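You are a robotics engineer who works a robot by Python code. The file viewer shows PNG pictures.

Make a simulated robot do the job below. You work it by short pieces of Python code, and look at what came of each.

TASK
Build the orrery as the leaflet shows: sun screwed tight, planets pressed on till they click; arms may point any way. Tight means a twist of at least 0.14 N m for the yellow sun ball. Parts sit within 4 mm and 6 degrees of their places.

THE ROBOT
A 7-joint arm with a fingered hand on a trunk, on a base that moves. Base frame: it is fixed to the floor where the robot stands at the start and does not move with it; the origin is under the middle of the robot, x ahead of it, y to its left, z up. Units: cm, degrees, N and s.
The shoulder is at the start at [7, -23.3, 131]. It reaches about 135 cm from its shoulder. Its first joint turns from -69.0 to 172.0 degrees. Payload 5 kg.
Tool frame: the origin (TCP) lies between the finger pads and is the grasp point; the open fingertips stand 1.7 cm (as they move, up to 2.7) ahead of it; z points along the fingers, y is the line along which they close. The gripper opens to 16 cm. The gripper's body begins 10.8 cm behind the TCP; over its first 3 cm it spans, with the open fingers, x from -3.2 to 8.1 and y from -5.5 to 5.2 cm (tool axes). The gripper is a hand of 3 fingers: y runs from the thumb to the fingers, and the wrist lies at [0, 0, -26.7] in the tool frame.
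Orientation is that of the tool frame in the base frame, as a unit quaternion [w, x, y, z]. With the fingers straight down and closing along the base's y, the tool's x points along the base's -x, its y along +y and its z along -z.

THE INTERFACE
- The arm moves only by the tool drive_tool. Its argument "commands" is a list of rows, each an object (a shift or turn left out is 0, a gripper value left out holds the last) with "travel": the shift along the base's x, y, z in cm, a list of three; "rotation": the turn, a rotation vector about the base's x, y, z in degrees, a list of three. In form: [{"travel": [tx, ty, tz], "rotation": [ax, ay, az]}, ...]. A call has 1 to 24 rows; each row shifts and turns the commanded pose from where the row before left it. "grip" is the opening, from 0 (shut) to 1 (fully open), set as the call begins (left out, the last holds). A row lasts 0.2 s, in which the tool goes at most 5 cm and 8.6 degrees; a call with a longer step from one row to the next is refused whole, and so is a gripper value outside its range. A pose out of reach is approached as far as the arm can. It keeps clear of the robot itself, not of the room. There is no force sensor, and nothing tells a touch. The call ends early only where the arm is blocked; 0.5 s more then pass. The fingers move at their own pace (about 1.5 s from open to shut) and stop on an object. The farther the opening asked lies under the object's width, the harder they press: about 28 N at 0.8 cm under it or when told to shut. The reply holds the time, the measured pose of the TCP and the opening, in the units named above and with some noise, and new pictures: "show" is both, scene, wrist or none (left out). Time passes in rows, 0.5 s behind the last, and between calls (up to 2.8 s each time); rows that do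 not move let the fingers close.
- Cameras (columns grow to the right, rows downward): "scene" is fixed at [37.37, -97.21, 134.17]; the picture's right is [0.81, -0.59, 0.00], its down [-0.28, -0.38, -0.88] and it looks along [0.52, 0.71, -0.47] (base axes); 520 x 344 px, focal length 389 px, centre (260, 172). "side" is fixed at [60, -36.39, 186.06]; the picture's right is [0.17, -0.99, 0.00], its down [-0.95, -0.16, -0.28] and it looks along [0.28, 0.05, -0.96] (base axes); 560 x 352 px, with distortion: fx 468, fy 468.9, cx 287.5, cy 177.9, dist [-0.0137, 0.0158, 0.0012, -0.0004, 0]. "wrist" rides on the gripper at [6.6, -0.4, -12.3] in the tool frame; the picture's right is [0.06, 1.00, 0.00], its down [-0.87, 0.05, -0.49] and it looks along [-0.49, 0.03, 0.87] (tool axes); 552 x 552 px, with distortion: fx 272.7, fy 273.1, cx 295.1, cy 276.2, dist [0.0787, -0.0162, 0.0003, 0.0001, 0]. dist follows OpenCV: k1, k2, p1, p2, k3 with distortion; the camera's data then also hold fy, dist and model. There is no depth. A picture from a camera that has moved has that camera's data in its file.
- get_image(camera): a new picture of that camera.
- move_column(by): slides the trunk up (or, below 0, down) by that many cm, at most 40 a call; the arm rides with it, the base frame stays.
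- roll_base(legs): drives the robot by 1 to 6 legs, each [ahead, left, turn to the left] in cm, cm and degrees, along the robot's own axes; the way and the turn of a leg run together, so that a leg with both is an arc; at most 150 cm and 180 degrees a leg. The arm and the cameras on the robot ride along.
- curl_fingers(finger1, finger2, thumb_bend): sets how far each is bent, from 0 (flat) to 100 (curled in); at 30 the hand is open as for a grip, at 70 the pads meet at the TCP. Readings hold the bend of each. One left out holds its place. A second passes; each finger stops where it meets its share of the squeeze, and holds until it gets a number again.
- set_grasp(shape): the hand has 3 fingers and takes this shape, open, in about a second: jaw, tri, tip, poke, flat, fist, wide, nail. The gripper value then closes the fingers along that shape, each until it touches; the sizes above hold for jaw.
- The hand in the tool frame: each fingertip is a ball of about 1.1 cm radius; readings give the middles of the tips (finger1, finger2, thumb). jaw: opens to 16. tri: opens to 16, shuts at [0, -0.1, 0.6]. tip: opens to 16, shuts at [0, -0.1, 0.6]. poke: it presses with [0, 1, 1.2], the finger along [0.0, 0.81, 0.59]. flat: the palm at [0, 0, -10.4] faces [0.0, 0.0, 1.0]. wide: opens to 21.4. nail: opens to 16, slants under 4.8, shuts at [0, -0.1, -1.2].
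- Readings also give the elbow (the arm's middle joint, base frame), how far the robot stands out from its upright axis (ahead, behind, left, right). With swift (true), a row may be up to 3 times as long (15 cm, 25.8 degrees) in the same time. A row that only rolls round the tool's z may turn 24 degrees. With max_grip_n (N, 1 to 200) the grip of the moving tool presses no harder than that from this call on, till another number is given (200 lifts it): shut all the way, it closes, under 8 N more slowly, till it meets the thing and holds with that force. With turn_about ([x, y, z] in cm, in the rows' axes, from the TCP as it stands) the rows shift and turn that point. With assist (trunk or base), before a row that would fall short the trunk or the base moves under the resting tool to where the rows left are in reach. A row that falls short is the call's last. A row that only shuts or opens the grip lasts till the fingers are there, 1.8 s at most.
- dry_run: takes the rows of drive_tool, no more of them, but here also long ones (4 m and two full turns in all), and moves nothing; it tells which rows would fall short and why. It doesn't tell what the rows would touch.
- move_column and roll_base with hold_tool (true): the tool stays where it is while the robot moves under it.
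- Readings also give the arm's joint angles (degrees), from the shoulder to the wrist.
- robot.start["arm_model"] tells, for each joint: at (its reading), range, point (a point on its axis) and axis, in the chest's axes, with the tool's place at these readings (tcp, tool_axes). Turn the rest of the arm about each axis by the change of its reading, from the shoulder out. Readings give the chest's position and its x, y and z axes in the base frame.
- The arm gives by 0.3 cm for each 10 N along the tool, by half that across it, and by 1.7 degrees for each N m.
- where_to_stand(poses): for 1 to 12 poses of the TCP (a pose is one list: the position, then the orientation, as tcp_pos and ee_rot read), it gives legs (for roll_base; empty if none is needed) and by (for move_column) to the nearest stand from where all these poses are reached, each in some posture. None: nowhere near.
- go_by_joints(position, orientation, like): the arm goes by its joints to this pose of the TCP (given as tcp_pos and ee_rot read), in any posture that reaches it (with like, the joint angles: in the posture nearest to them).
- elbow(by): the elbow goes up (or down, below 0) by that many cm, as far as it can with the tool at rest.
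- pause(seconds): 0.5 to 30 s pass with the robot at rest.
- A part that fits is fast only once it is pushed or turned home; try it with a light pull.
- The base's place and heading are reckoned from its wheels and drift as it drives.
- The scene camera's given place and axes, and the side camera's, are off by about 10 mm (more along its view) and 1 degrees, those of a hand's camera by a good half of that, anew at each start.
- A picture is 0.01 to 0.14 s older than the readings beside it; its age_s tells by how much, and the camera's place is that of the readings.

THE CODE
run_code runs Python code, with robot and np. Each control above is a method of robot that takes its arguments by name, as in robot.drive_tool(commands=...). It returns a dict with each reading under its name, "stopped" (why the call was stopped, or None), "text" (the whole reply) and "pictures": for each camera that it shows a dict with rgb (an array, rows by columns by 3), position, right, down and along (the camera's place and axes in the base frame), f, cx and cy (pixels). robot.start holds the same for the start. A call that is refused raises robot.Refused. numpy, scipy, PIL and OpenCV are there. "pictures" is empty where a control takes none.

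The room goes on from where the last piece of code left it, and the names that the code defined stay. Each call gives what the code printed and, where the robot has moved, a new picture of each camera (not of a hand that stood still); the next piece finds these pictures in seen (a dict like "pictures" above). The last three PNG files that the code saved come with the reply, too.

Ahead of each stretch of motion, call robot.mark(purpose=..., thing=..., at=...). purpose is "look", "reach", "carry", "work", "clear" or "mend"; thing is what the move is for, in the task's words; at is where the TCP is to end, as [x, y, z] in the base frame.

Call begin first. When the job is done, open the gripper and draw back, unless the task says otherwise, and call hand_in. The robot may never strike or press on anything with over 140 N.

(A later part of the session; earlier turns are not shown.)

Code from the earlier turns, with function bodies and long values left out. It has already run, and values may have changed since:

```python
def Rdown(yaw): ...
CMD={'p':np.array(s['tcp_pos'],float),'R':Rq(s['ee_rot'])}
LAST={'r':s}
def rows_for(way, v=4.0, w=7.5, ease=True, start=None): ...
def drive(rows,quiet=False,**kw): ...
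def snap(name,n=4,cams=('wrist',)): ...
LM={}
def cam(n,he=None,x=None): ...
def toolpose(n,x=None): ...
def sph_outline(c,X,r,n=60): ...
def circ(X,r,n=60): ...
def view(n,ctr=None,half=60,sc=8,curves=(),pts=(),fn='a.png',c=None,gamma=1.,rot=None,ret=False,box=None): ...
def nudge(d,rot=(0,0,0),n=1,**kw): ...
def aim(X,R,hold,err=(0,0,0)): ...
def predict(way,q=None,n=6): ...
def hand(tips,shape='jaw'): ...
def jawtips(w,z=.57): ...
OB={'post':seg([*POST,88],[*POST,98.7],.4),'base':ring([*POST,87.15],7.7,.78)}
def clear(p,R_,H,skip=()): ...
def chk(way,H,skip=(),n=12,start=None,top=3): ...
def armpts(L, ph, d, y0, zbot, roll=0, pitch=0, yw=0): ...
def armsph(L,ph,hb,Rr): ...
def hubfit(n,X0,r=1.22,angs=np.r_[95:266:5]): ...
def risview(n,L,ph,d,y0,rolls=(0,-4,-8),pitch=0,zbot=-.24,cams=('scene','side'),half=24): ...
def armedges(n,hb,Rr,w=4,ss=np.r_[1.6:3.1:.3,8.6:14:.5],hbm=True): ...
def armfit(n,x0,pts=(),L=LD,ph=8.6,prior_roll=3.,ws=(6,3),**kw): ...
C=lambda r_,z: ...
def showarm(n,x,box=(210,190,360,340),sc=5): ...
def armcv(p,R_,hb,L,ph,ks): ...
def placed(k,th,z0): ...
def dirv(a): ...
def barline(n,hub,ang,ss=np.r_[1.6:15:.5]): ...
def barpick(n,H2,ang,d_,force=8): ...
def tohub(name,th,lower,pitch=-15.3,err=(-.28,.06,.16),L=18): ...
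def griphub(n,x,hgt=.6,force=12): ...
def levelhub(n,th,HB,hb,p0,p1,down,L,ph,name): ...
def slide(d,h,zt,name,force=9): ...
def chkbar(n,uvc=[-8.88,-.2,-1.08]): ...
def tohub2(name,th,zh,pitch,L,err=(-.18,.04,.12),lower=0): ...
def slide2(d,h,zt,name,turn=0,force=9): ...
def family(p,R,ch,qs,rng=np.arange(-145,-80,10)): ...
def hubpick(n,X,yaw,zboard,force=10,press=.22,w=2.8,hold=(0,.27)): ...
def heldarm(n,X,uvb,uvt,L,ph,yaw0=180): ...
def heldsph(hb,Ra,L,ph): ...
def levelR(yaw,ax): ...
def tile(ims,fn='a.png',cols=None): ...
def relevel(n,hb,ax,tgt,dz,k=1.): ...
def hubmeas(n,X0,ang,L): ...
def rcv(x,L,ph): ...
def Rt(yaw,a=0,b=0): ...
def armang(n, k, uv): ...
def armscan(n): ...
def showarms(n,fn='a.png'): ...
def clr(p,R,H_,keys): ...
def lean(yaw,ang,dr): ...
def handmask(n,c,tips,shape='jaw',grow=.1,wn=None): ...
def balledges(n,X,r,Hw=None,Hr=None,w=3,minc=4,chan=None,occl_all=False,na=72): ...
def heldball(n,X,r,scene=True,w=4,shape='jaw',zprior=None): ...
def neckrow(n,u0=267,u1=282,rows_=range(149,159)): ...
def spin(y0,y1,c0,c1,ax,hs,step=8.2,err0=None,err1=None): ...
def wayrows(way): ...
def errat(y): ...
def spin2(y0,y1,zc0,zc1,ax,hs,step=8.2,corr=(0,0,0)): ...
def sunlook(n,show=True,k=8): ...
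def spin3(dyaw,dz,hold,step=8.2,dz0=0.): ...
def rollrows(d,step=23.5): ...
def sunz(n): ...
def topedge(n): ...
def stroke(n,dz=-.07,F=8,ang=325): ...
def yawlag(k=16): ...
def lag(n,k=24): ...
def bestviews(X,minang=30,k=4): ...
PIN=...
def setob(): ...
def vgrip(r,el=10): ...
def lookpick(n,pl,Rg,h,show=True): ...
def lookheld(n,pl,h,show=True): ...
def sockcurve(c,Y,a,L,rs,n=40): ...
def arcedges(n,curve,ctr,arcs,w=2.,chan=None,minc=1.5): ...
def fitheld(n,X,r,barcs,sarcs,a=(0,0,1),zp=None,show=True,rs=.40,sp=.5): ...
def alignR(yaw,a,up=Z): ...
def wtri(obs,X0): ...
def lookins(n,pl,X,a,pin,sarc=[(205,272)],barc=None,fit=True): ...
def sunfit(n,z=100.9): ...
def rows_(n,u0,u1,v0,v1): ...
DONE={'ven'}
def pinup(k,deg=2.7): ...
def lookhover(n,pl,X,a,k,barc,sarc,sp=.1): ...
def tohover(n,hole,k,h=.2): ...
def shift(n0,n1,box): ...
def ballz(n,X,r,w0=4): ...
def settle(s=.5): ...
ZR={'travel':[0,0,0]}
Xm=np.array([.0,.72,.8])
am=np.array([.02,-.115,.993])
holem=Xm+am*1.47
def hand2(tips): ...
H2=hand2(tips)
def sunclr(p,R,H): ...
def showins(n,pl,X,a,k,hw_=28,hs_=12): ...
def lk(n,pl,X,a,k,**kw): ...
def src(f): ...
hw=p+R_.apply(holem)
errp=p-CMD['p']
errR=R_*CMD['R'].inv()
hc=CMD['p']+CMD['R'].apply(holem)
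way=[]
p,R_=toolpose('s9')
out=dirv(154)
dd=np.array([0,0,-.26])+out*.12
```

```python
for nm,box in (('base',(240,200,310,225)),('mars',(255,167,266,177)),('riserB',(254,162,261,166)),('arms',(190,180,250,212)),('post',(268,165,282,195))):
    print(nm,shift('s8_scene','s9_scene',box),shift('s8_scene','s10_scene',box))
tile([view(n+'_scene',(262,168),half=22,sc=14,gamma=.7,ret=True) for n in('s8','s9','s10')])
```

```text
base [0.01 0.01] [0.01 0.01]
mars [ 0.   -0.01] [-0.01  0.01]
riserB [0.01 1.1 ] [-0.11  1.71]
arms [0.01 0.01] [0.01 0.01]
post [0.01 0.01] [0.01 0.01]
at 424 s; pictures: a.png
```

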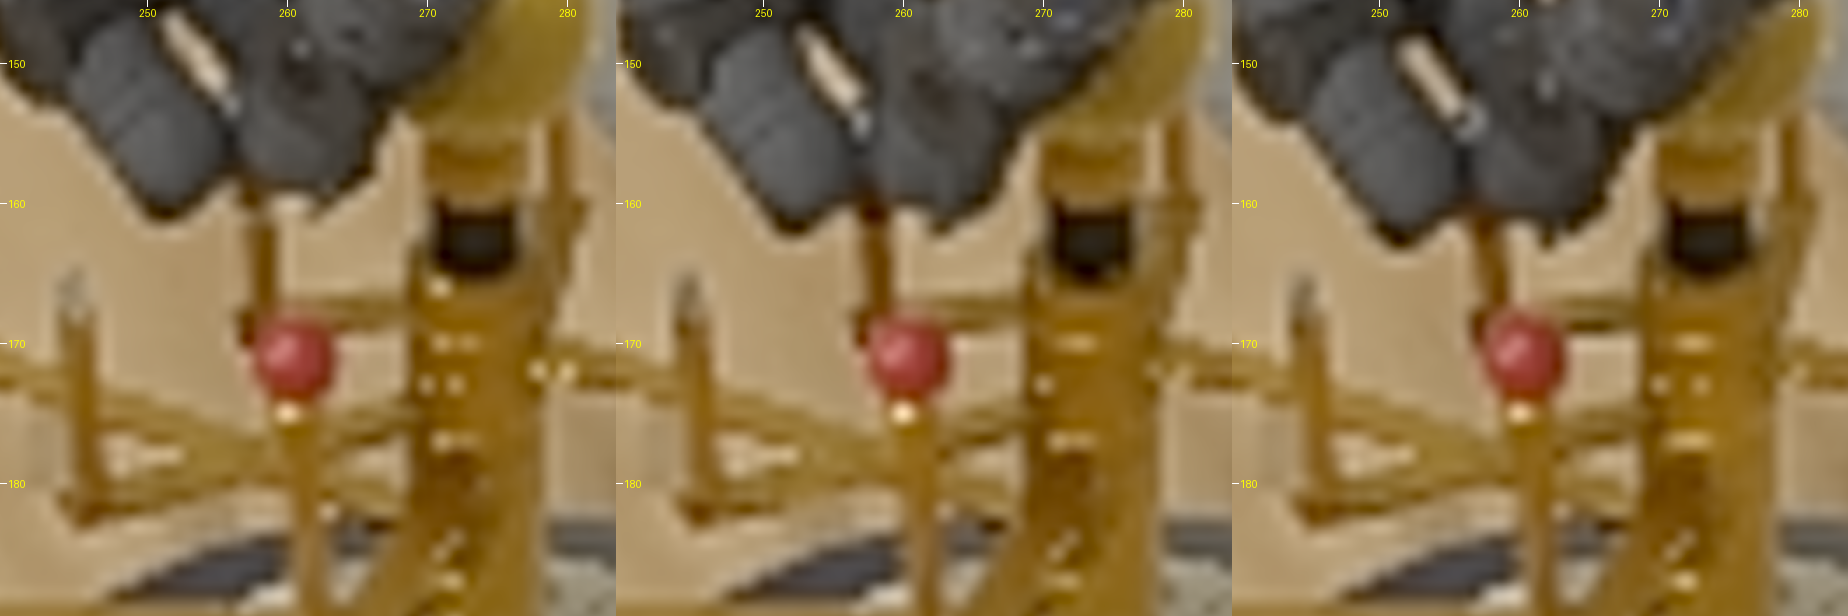

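```python
nudge(np.array([0,0,-.12])+out*.04); drive([ZR])
d=lk('s11','mer',Xm,am,'B')
for nm,box in (('base',(240,200,310,225)),('mars',(255,167,266,177)),('armB',(262,165,268,171))):
    print(nm,shift('s8_scene','s11_scene',box))
print(shift('s8','s11',(290,252,308,270)))
```

```text
t 424.9 cmd [ 83.3  -32.82  99.32] tcp [83.39, -32.55, 99.73] err [0.09 0.27 0.41] rot err [-0.24 -0.3   0.39] yaw 8.1 grip 0.01 jaw
   q [111.6, 45.6, -117.4, 98.0, -69.4, 9.9, 43.4] tips [[1.65, 0.85, 0.55], [-1.51, 1.1, 0.62], [0.02, -0.91, 0.54]] bend [71.0, 70.0, 70.0] chest [0.66, -0.62, 130.83]
t 425.2 cmd [ 83.3  -32.82  99.32] tcp [83.39, -32.54, 99.72] err [0.09 0.28 0.4 ] rot err [-0.24 -0.3   0.5 ] yaw 8.2 grip 0.01 jaw
   q [111.5, 45.6, -117.4, 98.0, -69.4, 9.9, 43.4] tips [[1.65, 0.85, 0.55], [-1.51, 1.1, 0.62], [0.02, -0.91, 0.54]] bend [71.0, 70.0, 70.0] chest [0.66, -0.62, 130.83]
s11 feats 57 1 tool [ 83.33 -32.57  99.75] -cmd [0.02 0.25 0.43] rot-cmd [-0.21 -0.37  0.38]
model pin wrist [292.32 255.11] scene [257.79 158.51] hole scene [257.67 162.04] pin-hole [ 0.005 -0.062  0.906]
base [0.01 0.01]
mars [-0.18  0.15]
armB [0.01 0.26]
[0.19 0.36]
at 425 s; pictures: scene, wrist, side, a.png
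```

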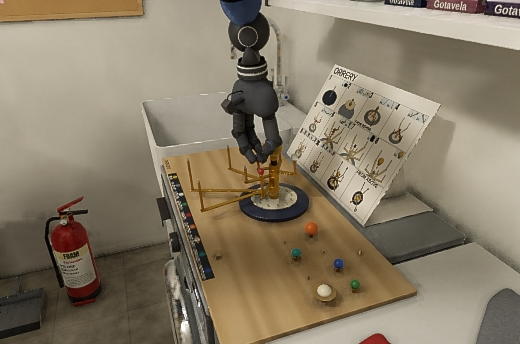

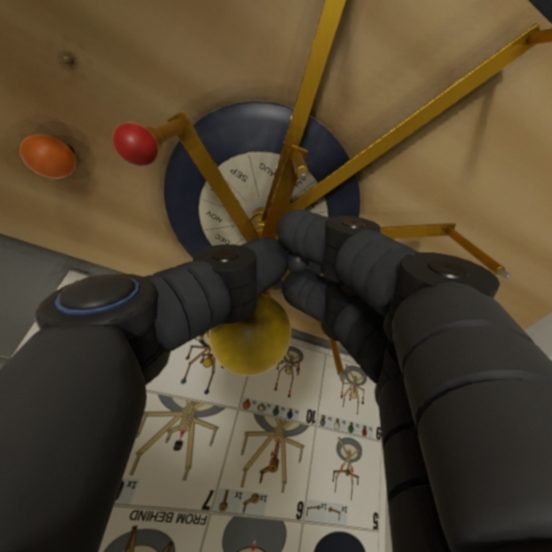

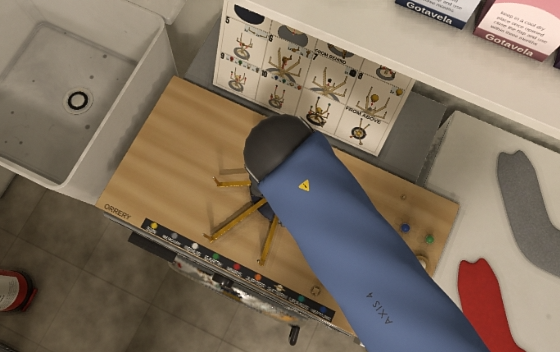

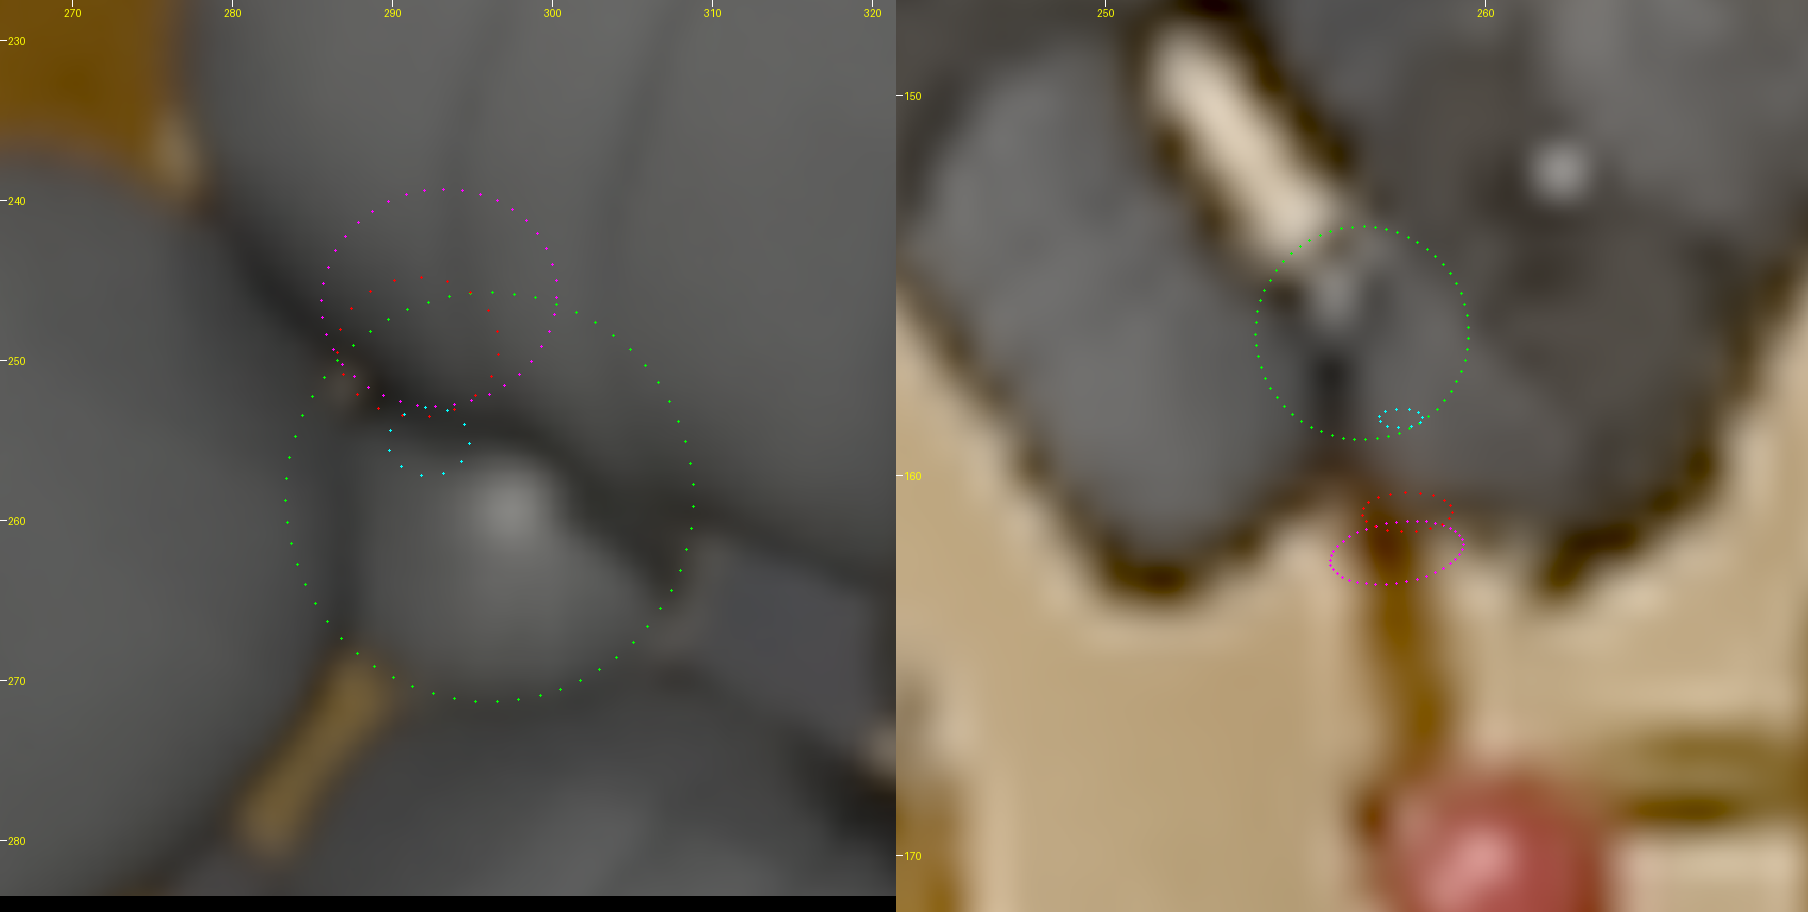

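```python
p,R_=toolpose('s11')
for dd in ([0,0,.3],[0,0,.5],[0,0,.7],[.03,-.01,.75]): print(dd,sunclr(p+np.array(dd)-[0,0,.12],R_,H2))
robot.mark(purpose='work',thing='light pull on Mercury to check the click',at=[83.32,-32.83,100.05])
nudge([.02,-.01,.73],n=3); drive([ZR])
d=lk('s12','mer',Xm,am,'B')
for nm,box in (('base',(240,200,310,225)),('mars',(255,167,266,177)),('armB',(262,165,268,171))):
    print(nm,shift('s8_scene','s12_scene',box))
print(shift('s8','s12',(290,252,308,270)))
```

```text
[0, 0, 0.3] (0.15, 45)
[0, 0, 0.5] (0.13, 45)
[0, 0, 0.7] (0.12, 44)
[0.03, -0.01, 0.75] (0.08, 20)
t 426.3 cmd [ 83.32 -32.83 100.05] tcp [83.13, -32.69, 100.18] err [-0.19  0.14  0.13] rot err [-0.35 -0.3   0.38] yaw 8.1 grip 0.01 jaw
   q [112.4, 45.6, -117.9, 98.2, -69.4, 10.3, 43.6] tips [[1.48, 0.66, 0.61], [-1.51, 1.1, 0.62], [0.02, -0.91, 0.54]] bend [71.0, 70.0, 70.0] chest [0.7, -0.64, 130.87]
t 426.5 cmd [ 83.32 -32.83 100.05] tcp [83.15, -32.7, 100.18] err [-0.17  0.13  0.13] rot err [-0.35 -0.3   0.38] yaw 8.1 grip 0.01 jaw
   q [112.4, 45.6, -117.9, 98.2, -69.4, 10.3, 43.6] tips [[1.48, 0.66, 0.61], [-1.51, 1.1, 0.62], [0.02, -0.91, 0.54]] bend [71.0, 70.0, 70.0] chest [0.7, -0.64, 130.87]
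s12 feats 58 1 tool [ 83.26 -32.65 100.34] -cmd [-0.06  0.18  0.29] rot-cmd [-0.26 -0.39  0.4 ]
model pin wrist [293.21 250.48] scene [257.79 158.51] hole scene [257.59 159.89] pin-hole [0.073 0.018 0.317]
base [0.01 0.01]
mars [0.03 0.01]
armB [ 0.01 -0.16]
[-3.33  0.21]
at 427 s; pictures: scene, wrist, side, a.png
```

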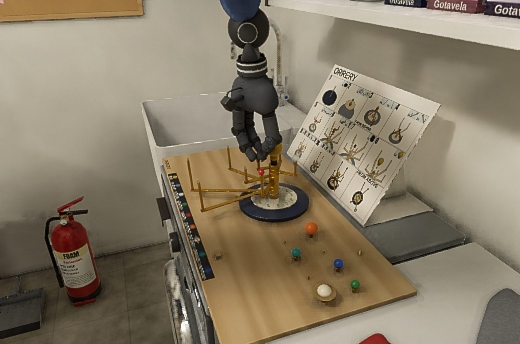

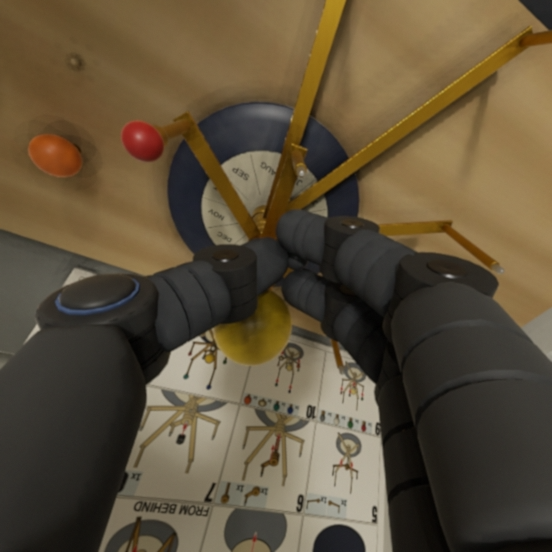

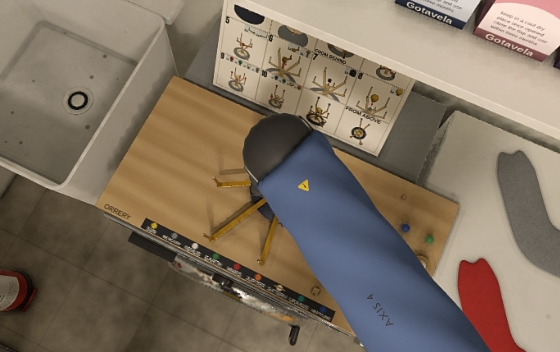

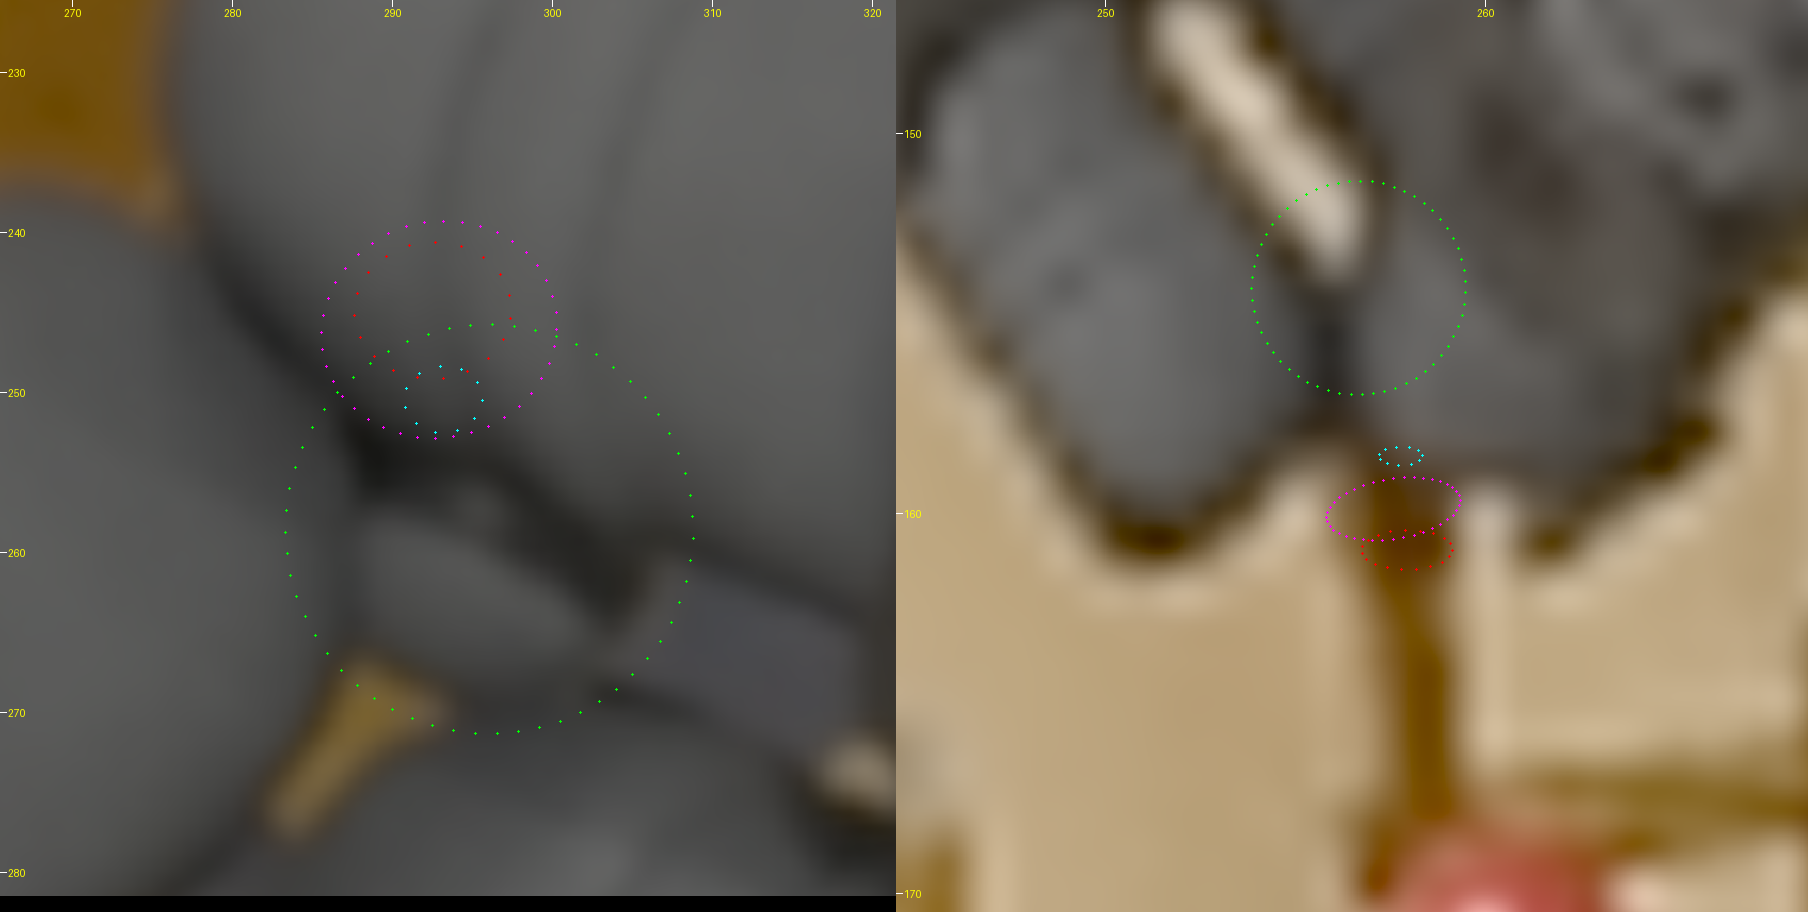

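```python
DONE.add('mer')
MER=PIN['B']+pinup('B')*.87
OB['mer']=np.array([[*MER,.63]])
p,R_=toolpose('s12'); errp=p-CMD['p']; errR=R_*CMD['R'].inv()
for w in (0,1.0,1.5,2.0):
    H_=hand2(jawtips(w))
    print(w,[ (sunclr(p+np.array([0,0,dz])+out*o,R_,H_)[0]) for dz,o in((0,0),(.4,.15),(.9,.35),(1.5,.6),(2.5,1.2),(4,2))], [round(clr(p+np.array([0,0,dz])+out*o,R_,H_,['mer'])[0],2) for dz,o in((0,0),(.4,.15),(.9,.35),(1.5,.6))])
hE,tE,wE=vgrip(.79); print(hE,tE,wE)
HE=hand(jawtips(wE+1.4)); HEc=hand(tE)
hE=np.array([.05,.48,.82])
for yaw in range(-60,50,10):
    Rg=Rdown(yaw); pp=LM['ear']-Rg.apply(hE); c=clear(pp,Rg,HE,skip=('ear',)); k=min(c,key=c.get)
    pq=PIN['H']+pinup('H')*(1.63-.6-.4)-Rg.apply(hE); c2=clear(pq,Rg,HE,skip=('risH','armH')); k2=min(c2,key=c2.get)
    print(yaw,'pick',k,round(c[k],2),'place',k2,round(c2[k2],2))
```

```text
0 [0.06, 0.11, 0.26, 0.55, 1.38, 2.74] [np.float64(-0.21), np.float64(-0.06), np.float64(0.25), np.float64(0.73)]
1.0 [0.28, 0.33, 0.44, 0.66, 1.37, 2.63] [np.float64(-0.0), np.float64(0.16), np.float64(0.47), np.float64(0.94)]
1.5 [0.33, 0.37, 0.46, 0.66, 1.35, 2.6] [np.float64(0.14), np.float64(0.31), np.float64(0.61), np.float64(1.08)]
2.0 [0.4, 0.42, 0.49, 0.68, 1.34, 2.57] [np.float64(0.31), np.float64(0.48), np.float64(0.77), np.float64(1.22)]
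[0.    0.305 0.878] [[1.5, np.float64(1.4066396980352855), 0.57], [-1.5, np.float64(1.4066396980352855), 0.57], [0, np.float64(-1.5566396980352855), 0.49]] 0.6632793960705712
-60 pick nep 0.96 place mer -0.59
-50 pick nep 0.74 place mer -0.62
-40 pick nep 0.67 place mer -0.47
-30 pick nep 0.76 place mer -0.17
-20 pick nep 1.04 place mer 0.18
-10 pick nep 1.02 place mer 0.51
0 pick nep 0.73 place mer 0.87
10 pick nep 0.63 place mer 1.25
20 pick sat 0.56 place mer 1.64
30 pick sat 0.25 place mer 1.77
40 pick sat 0.08 place mer 1.31
at 427 s; pictures: none, as the robot has not moved
```

```python
pl='ear'; Rg=Rdown(-15); ERRP=np.array([-.05,.25,.15])
ph=aim(LM['ear']+[0,0,2.4],Rg,hE,ERRP)
P0=CMD['p'].copy(); R0=CMD['R']
w1=[(P0+[0,0,.15]+out*.04,R0),(P0+[0,0,.5]+out*.17,R0),(P0+[0,0,1.3]+out*.5,R0),(P0+[0,0,2.6]+out*1.2,R0)]
w2=[(P0+np.array([-2.2,-1.0,4.6]),alignR(6,am,pinup('B',5))),(np.array([80.3,-42,104.]),Rdown(0)),(np.array([80.1,-56,99.5]),Rdown(-10)),(ph+[0,.6,2.2],Rg),(ph,Rg)]
Hh=hand(jawtips(wE+1.4))
chk([(p_+errp,R__) for p_,R__ in w1+w2],Hh,skip=())
predict(w1+w2)
```

```text
-> [ 83.2 -32.6 100.5] [('mer', 0.14), ('sun', 0.33), ('risB', 0.98)]
 -> [ 83.1 -32.6 100.8] [('sun', 0.33), ('mer', 0.38), ('risB', 1.35)]
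 -> [ 82.8 -32.4 101.6] [('sun', 0.37), ('mer', 0.57), ('risB', 1.64)]
 -> [ 82.2 -32.1 102.9] [('sun', 0.59), ('mer', 1.15), ('risB', 2.35)]
 -> [ 81.1 -33.6 104.9] [('sun', 1.48), ('mer', 2.31), ('risB', 3.54)]
 -> [ 80.2 -41.8 104.3] [('sun', 2.65), ('mars', 2.85), ('mer', 3.67)]
 -> [ 80.  -55.8  99.8] [('mars', 3.01), ('risE', 4.47), ('sun', 5.45)]
 -> [ 80.  -64.9  93.5] [('ear', 3.53), ('sat', 4.04), ('nep', 4.12)]
 -> [ 80.  -65.5  91.3] [('ear', 1.6), ('sat', 2.42), ('nep', 2.96)]
[ 83.3 -32.8 100.2] 8 q [ 112.   46. -118.   98.  -69.   11.   44.] err 0.0 shelf 12.4
[ 83.2 -32.8 100.5] 8 q [ 112.   46. -118.   98.  -69.   11.   44.] err 0.0 shelf 12.5
[ 82.9 -32.6 101.3] 8 q [ 113.   46. -118.   99.  -70.   11.   44.] err 0.0 shelf 12.6
[ 82.2 -32.3 102.6] 8 q [ 114.   46. -117.  100.  -71.   12.   45.] err 0.0 shelf 13.0
[ 81.1 -33.8 104.6] 6 q [ 115.   48. -117.  100.  -73.   14.   45.] err 0.0 shelf 13.5
[ 80.3 -42.  104. ] 0 q [ 116.   49. -120.   94.  -79.   16.   43.] err 0.0 shelf 10.4
[ 80.1 -56.   99.5] -10 q [ 115.   56. -124.   87.  -77.   15.   38.] err 0.0 shelf 6.7
[ 80.1 -65.1  93.2] -15 q [ 111.   58. -127.   78.  -73.   14.   34.] err 0.0 shelf 4.8
[ 80.1 -65.7  91. ] -15 q [ 109.   58. -127.   78.  -71.   14.   34.] err 0.0 shelf 4.6
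at 427 s; pictures: none, as the robot has not moved
```

```python
robot.mark(purpose='clear',thing='Mercury',at=[float(x) for x in w1[-1][0]])
drive([ZR,ZR]+wayrows(w1),grip=float((wE+1.4)/16),max_grip_n=3)
robot.mark(purpose='reach',thing='Earth',at=[float(x) for x in ph])
drive(rows_for(w2,v=4.2)+[ZR])
d,Y=lookpick('e1','ear',Rg,hE)
```

```text
t 428.9 cmd [ 82.25 -32.3  102.65] tcp [82.22, -32.11, 102.81] err [-0.03  0.19  0.16] rot err [-0.36 -0.31  0.5 ] yaw 8.2 grip 2.17 jaw
   q [114.0, 46.1, -116.8, 99.7, -71.3, 11.2, 44.5] tips [[1.43, 2.11, 0.6], [-1.53, 2.12, 0.65], [-0.05, -2.21, 0.5]] bend [65.0, 65.0, 65.0] chest [0.66, -0.63, 130.87]
t 431.6 cmd [ 80.09 -65.68  91.03] tcp [79.98, -65.57, 91.36] err [-0.11  0.11  0.33] rot err [-0.01 -0.11  0.18] yaw -14.8 grip 2.17 jaw
   q [110.0, 57.6, -128.2, 78.1, -71.2, 14.0, 34.1] tips [[1.43, 2.11, 0.6], [-1.53, 2.12, 0.65], [-0.05, -2.21, 0.5]] bend [65.0, 65.0, 65.0] chest [0.52, -0.75, 131.01]
e1 feats 0 1 tool [ 79.95 -65.45  91.41] -cmd [-0.14  0.23  0.38] rot-cmd [ 0.04 -0.16  0.16]
e1 ball in tool [0.061 0.591 3.555] world [ 80.052 -64.862  87.856] n [55, 65] err 0.009
ball - hold point [ 0.025  0.112 -2.735] LM [ 80.12 -64.95  87.96]
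at 432 s; pictures: scene, wrist, side, a.png
```

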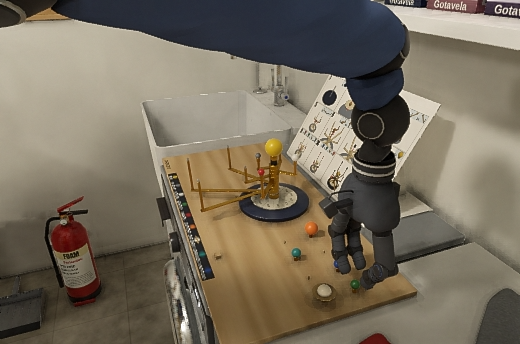

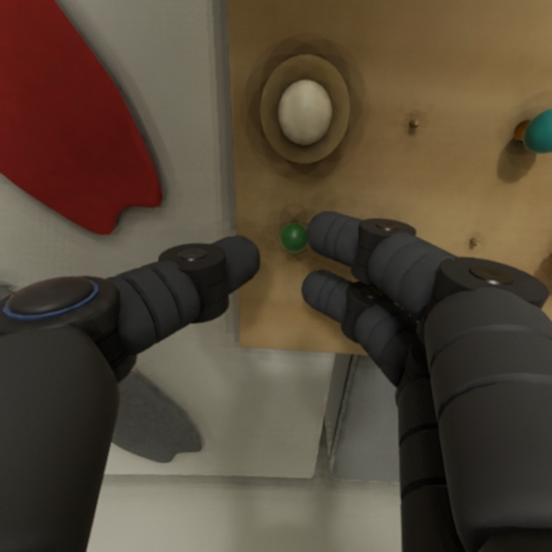

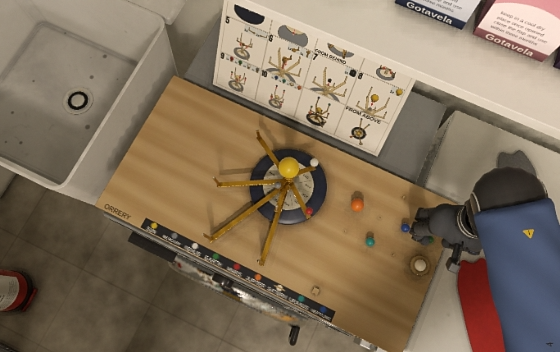

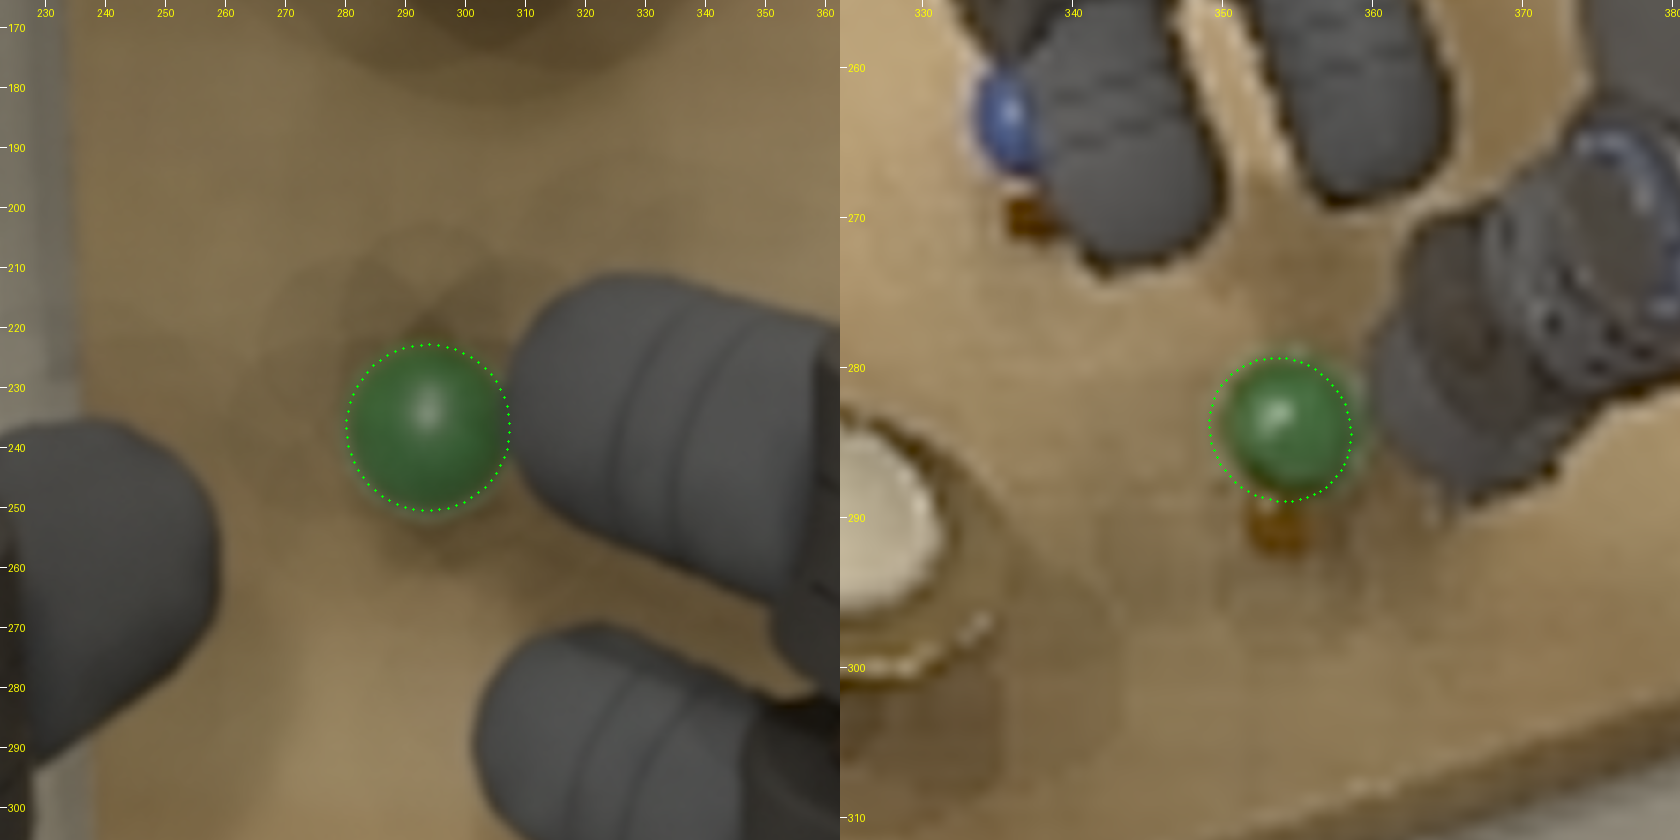

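```python
snap('e1',30,('scene',)); snap('e1',16,('side',))
cs=cam('e1_scene'); cd=cam('e1_side')
def pc(c): return [sph_outline(c,MER,.63,30)]+[circ(PIN[k],.13,8) for k in 'HFDAC']
im1=view('e1_scene',box=(180,130,310,225),sc=9,gamma=.8,ret=True,curves=pc(cs))
im2=view('e1_side',box=(200,120,330,275),sc=5.5,gamma=.8,ret=True,curves=pc(cd))
tile([im1,im2])
view('e1',(305,110),half=75,sc=6,gamma=.7,fn='b.png')
```

```text
at 432 s; pictures: a.png, b.png
```

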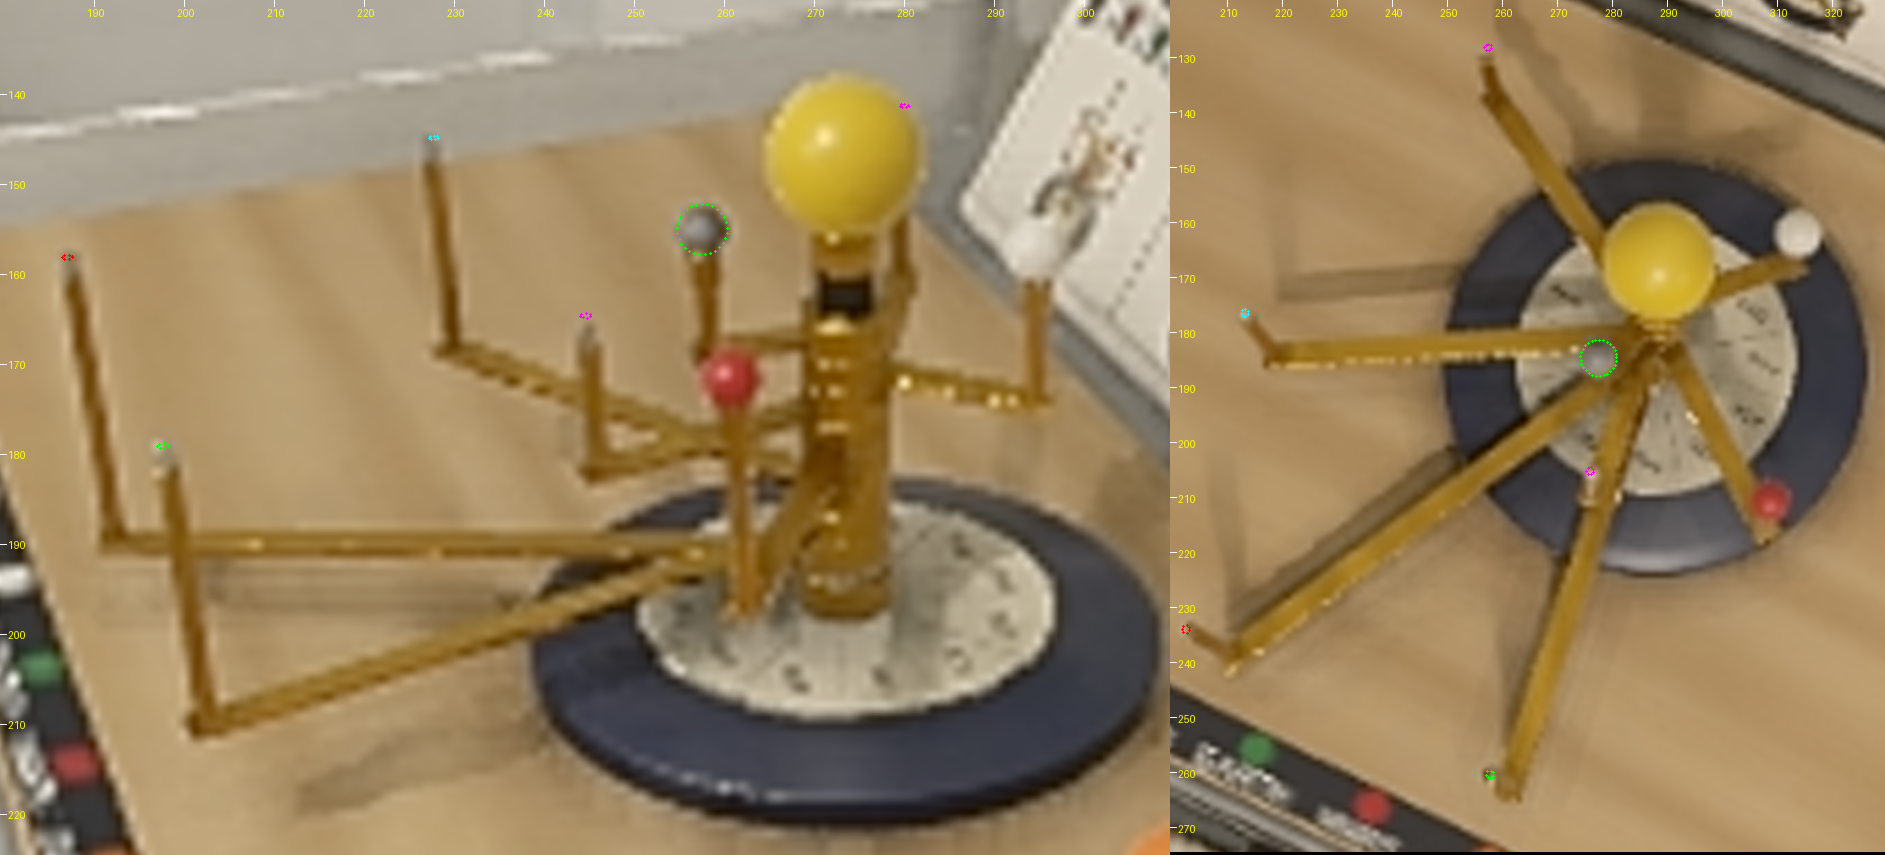

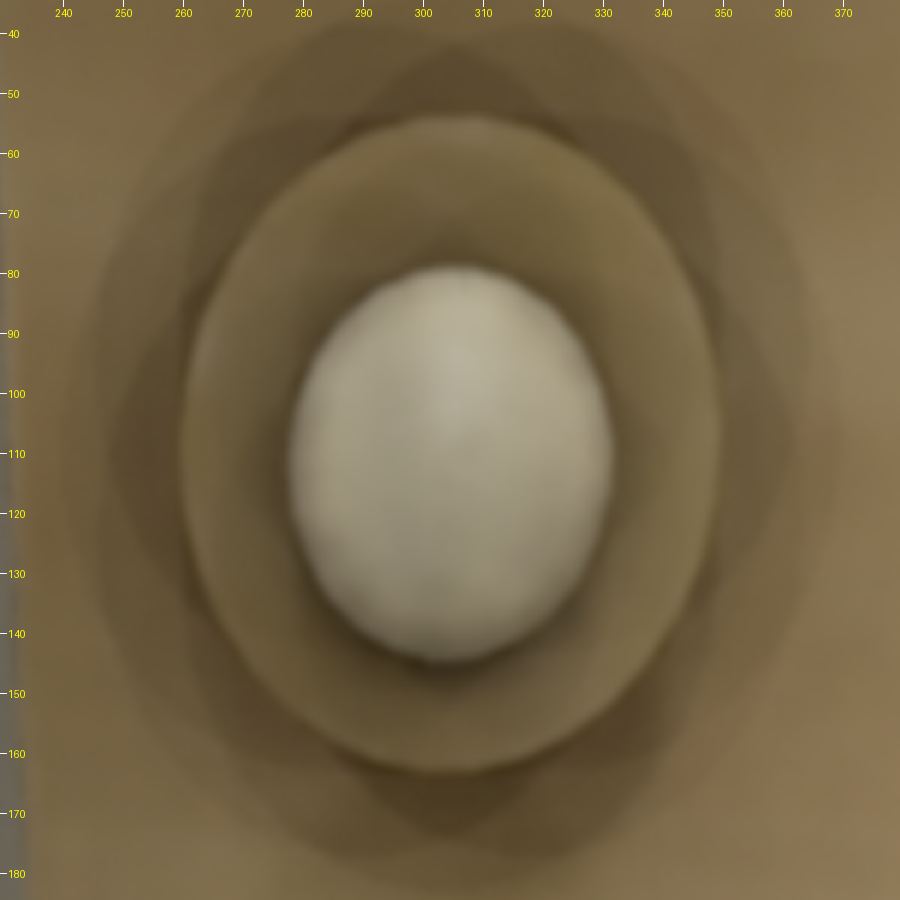

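```python
dd=np.array([-.01,.115,-2.64])
drive(wayrows([(CMD['p']+dd*[.6,.6,.35],Rg),(CMD['p']+dd*[1,1,.75],Rg),(CMD['p']+dd,Rg)])+[ZR])
d,Y=lookpick('e2','ear',Rg,hE)
```

```text
t 432.8 cmd [ 80.08 -65.56  88.39] tcp [79.85, -65.3, 88.52] err [-0.23  0.26  0.13] rot err [-0.01 -0.11  0.18] yaw -14.8 grip 2.17 jaw
   q [107.5, 57.6, -127.7, 77.9, -69.3, 13.1, 34.5] tips [[1.43, 2.11, 0.6], [-1.53, 2.12, 0.65], [-0.05, -2.21, 0.5]] bend [65.0, 65.0, 65.0] chest [0.48, -0.81, 130.98]
e2 feats 0 0 tool [ 79.93 -65.32  88.54] -cmd [-0.15  0.25  0.16] rot-cmd [-0.12 -0.11  0.08]
e2 ball in tool [-0.007  0.412  0.535] world [ 80.046 -64.922  88.009] n [72, 65] err 0.011
ball - hold point [ 0.038 -0.079  0.285] LM [ 80.12 -64.95  87.96]
at 433 s; pictures: scene, wrist, side, a.png
```

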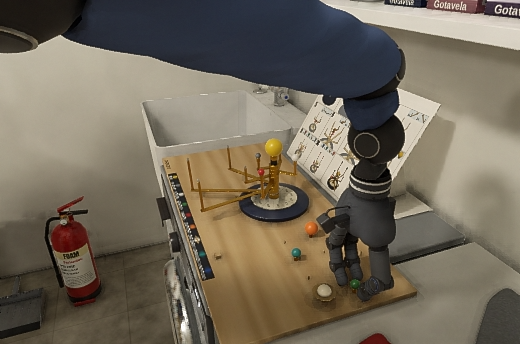

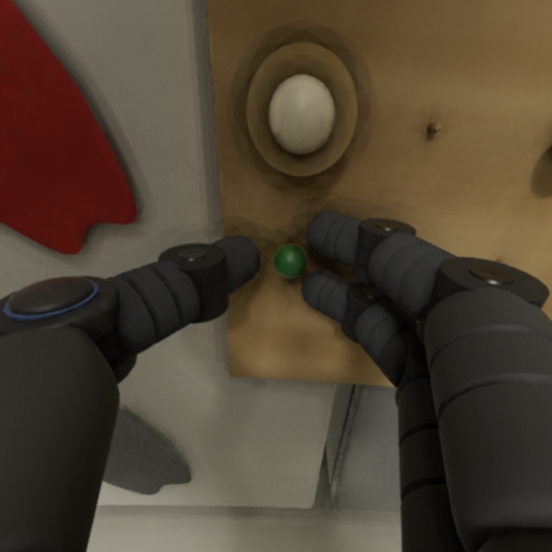

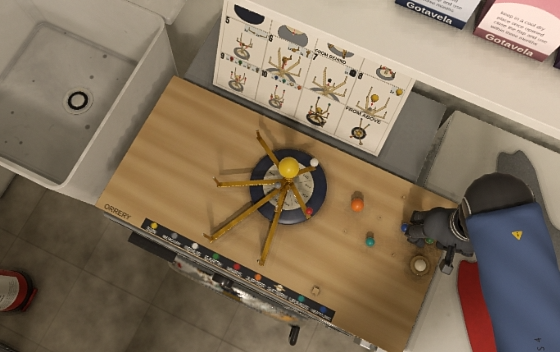

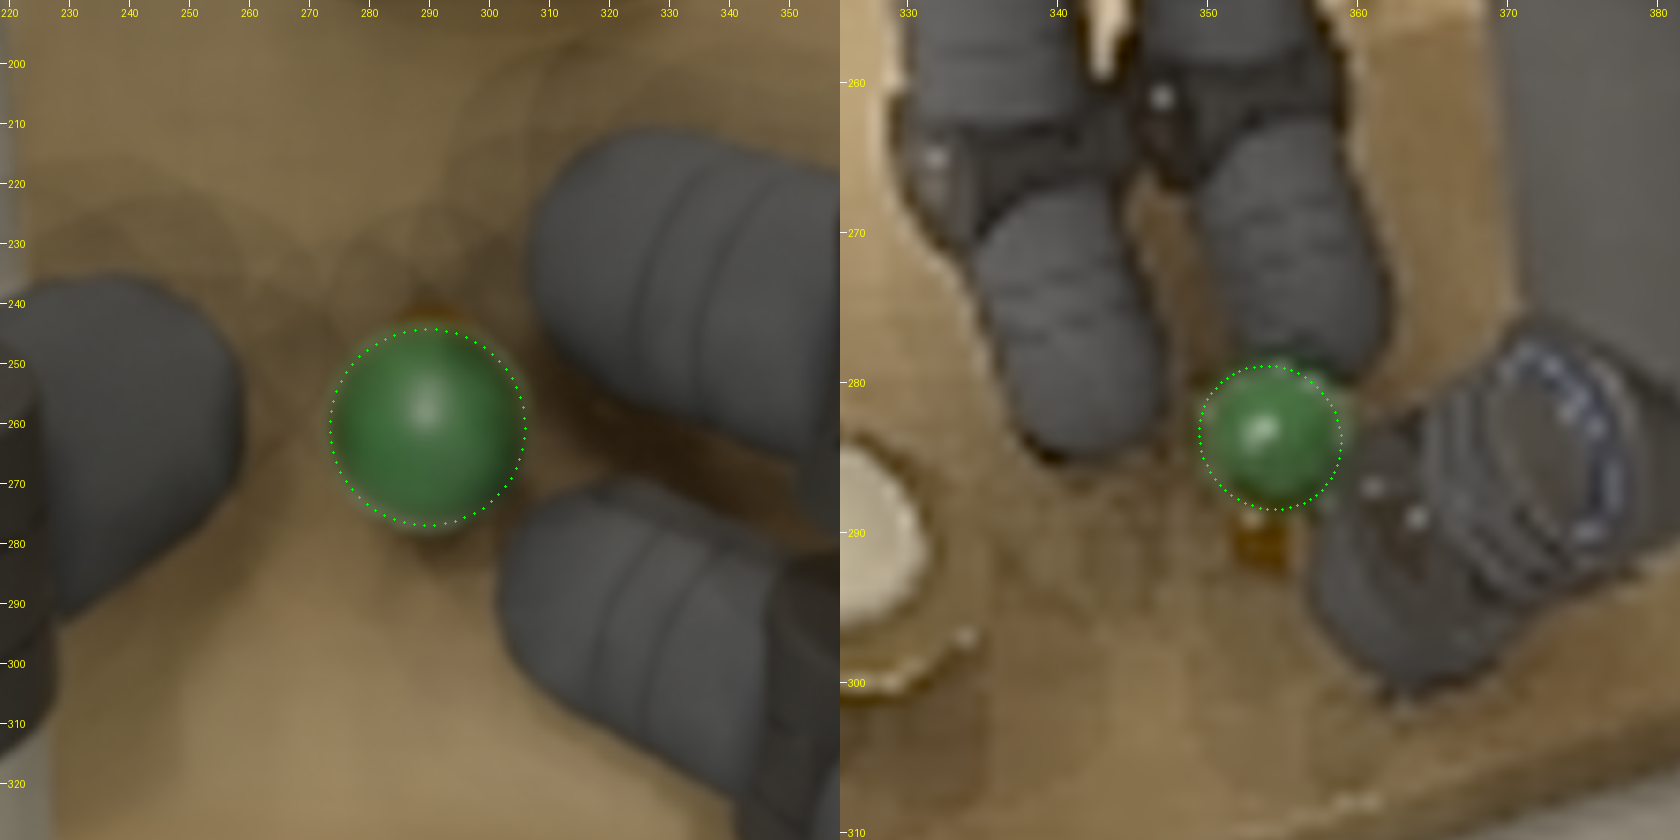

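```python
drive([{'travel':[.04,-.07,.25]},ZR],quiet=True)
drive([ZR],grip=.25/16,max_grip_n=3)
XE,YE=lookheld('e3','ear',hE)
```

```text
t 434.6 cmd [ 80.12 -65.63  88.64] tcp [80.09, -65.47, 88.8] err [-0.03  0.16  0.16] rot err [-0.01 -0.11  0.18] yaw -14.8 grip 0.36 jaw
   q [107.6, 57.5, -127.6, 77.6, -69.5, 13.3, 34.3] tips [[1.49, 1.44, 0.57], [-1.51, 1.01, 0.67], [0.05, -1.61, 0.5]] bend [68.0, 70.0, 69.0] chest [0.47, -0.81, 130.98]
e3 feats 0 0 tool [ 80.03 -65.44  88.98] -cmd [-0.09  0.19  0.35] rot-cmd [-0.13 -0.17  0.21]
e3 ball in tool [0.109 0.348 0.882] world [ 80.018 -65.078  88.1  ] n [27, 29] err 0.009
at 435 s; pictures: scene, wrist, side, a.png
```

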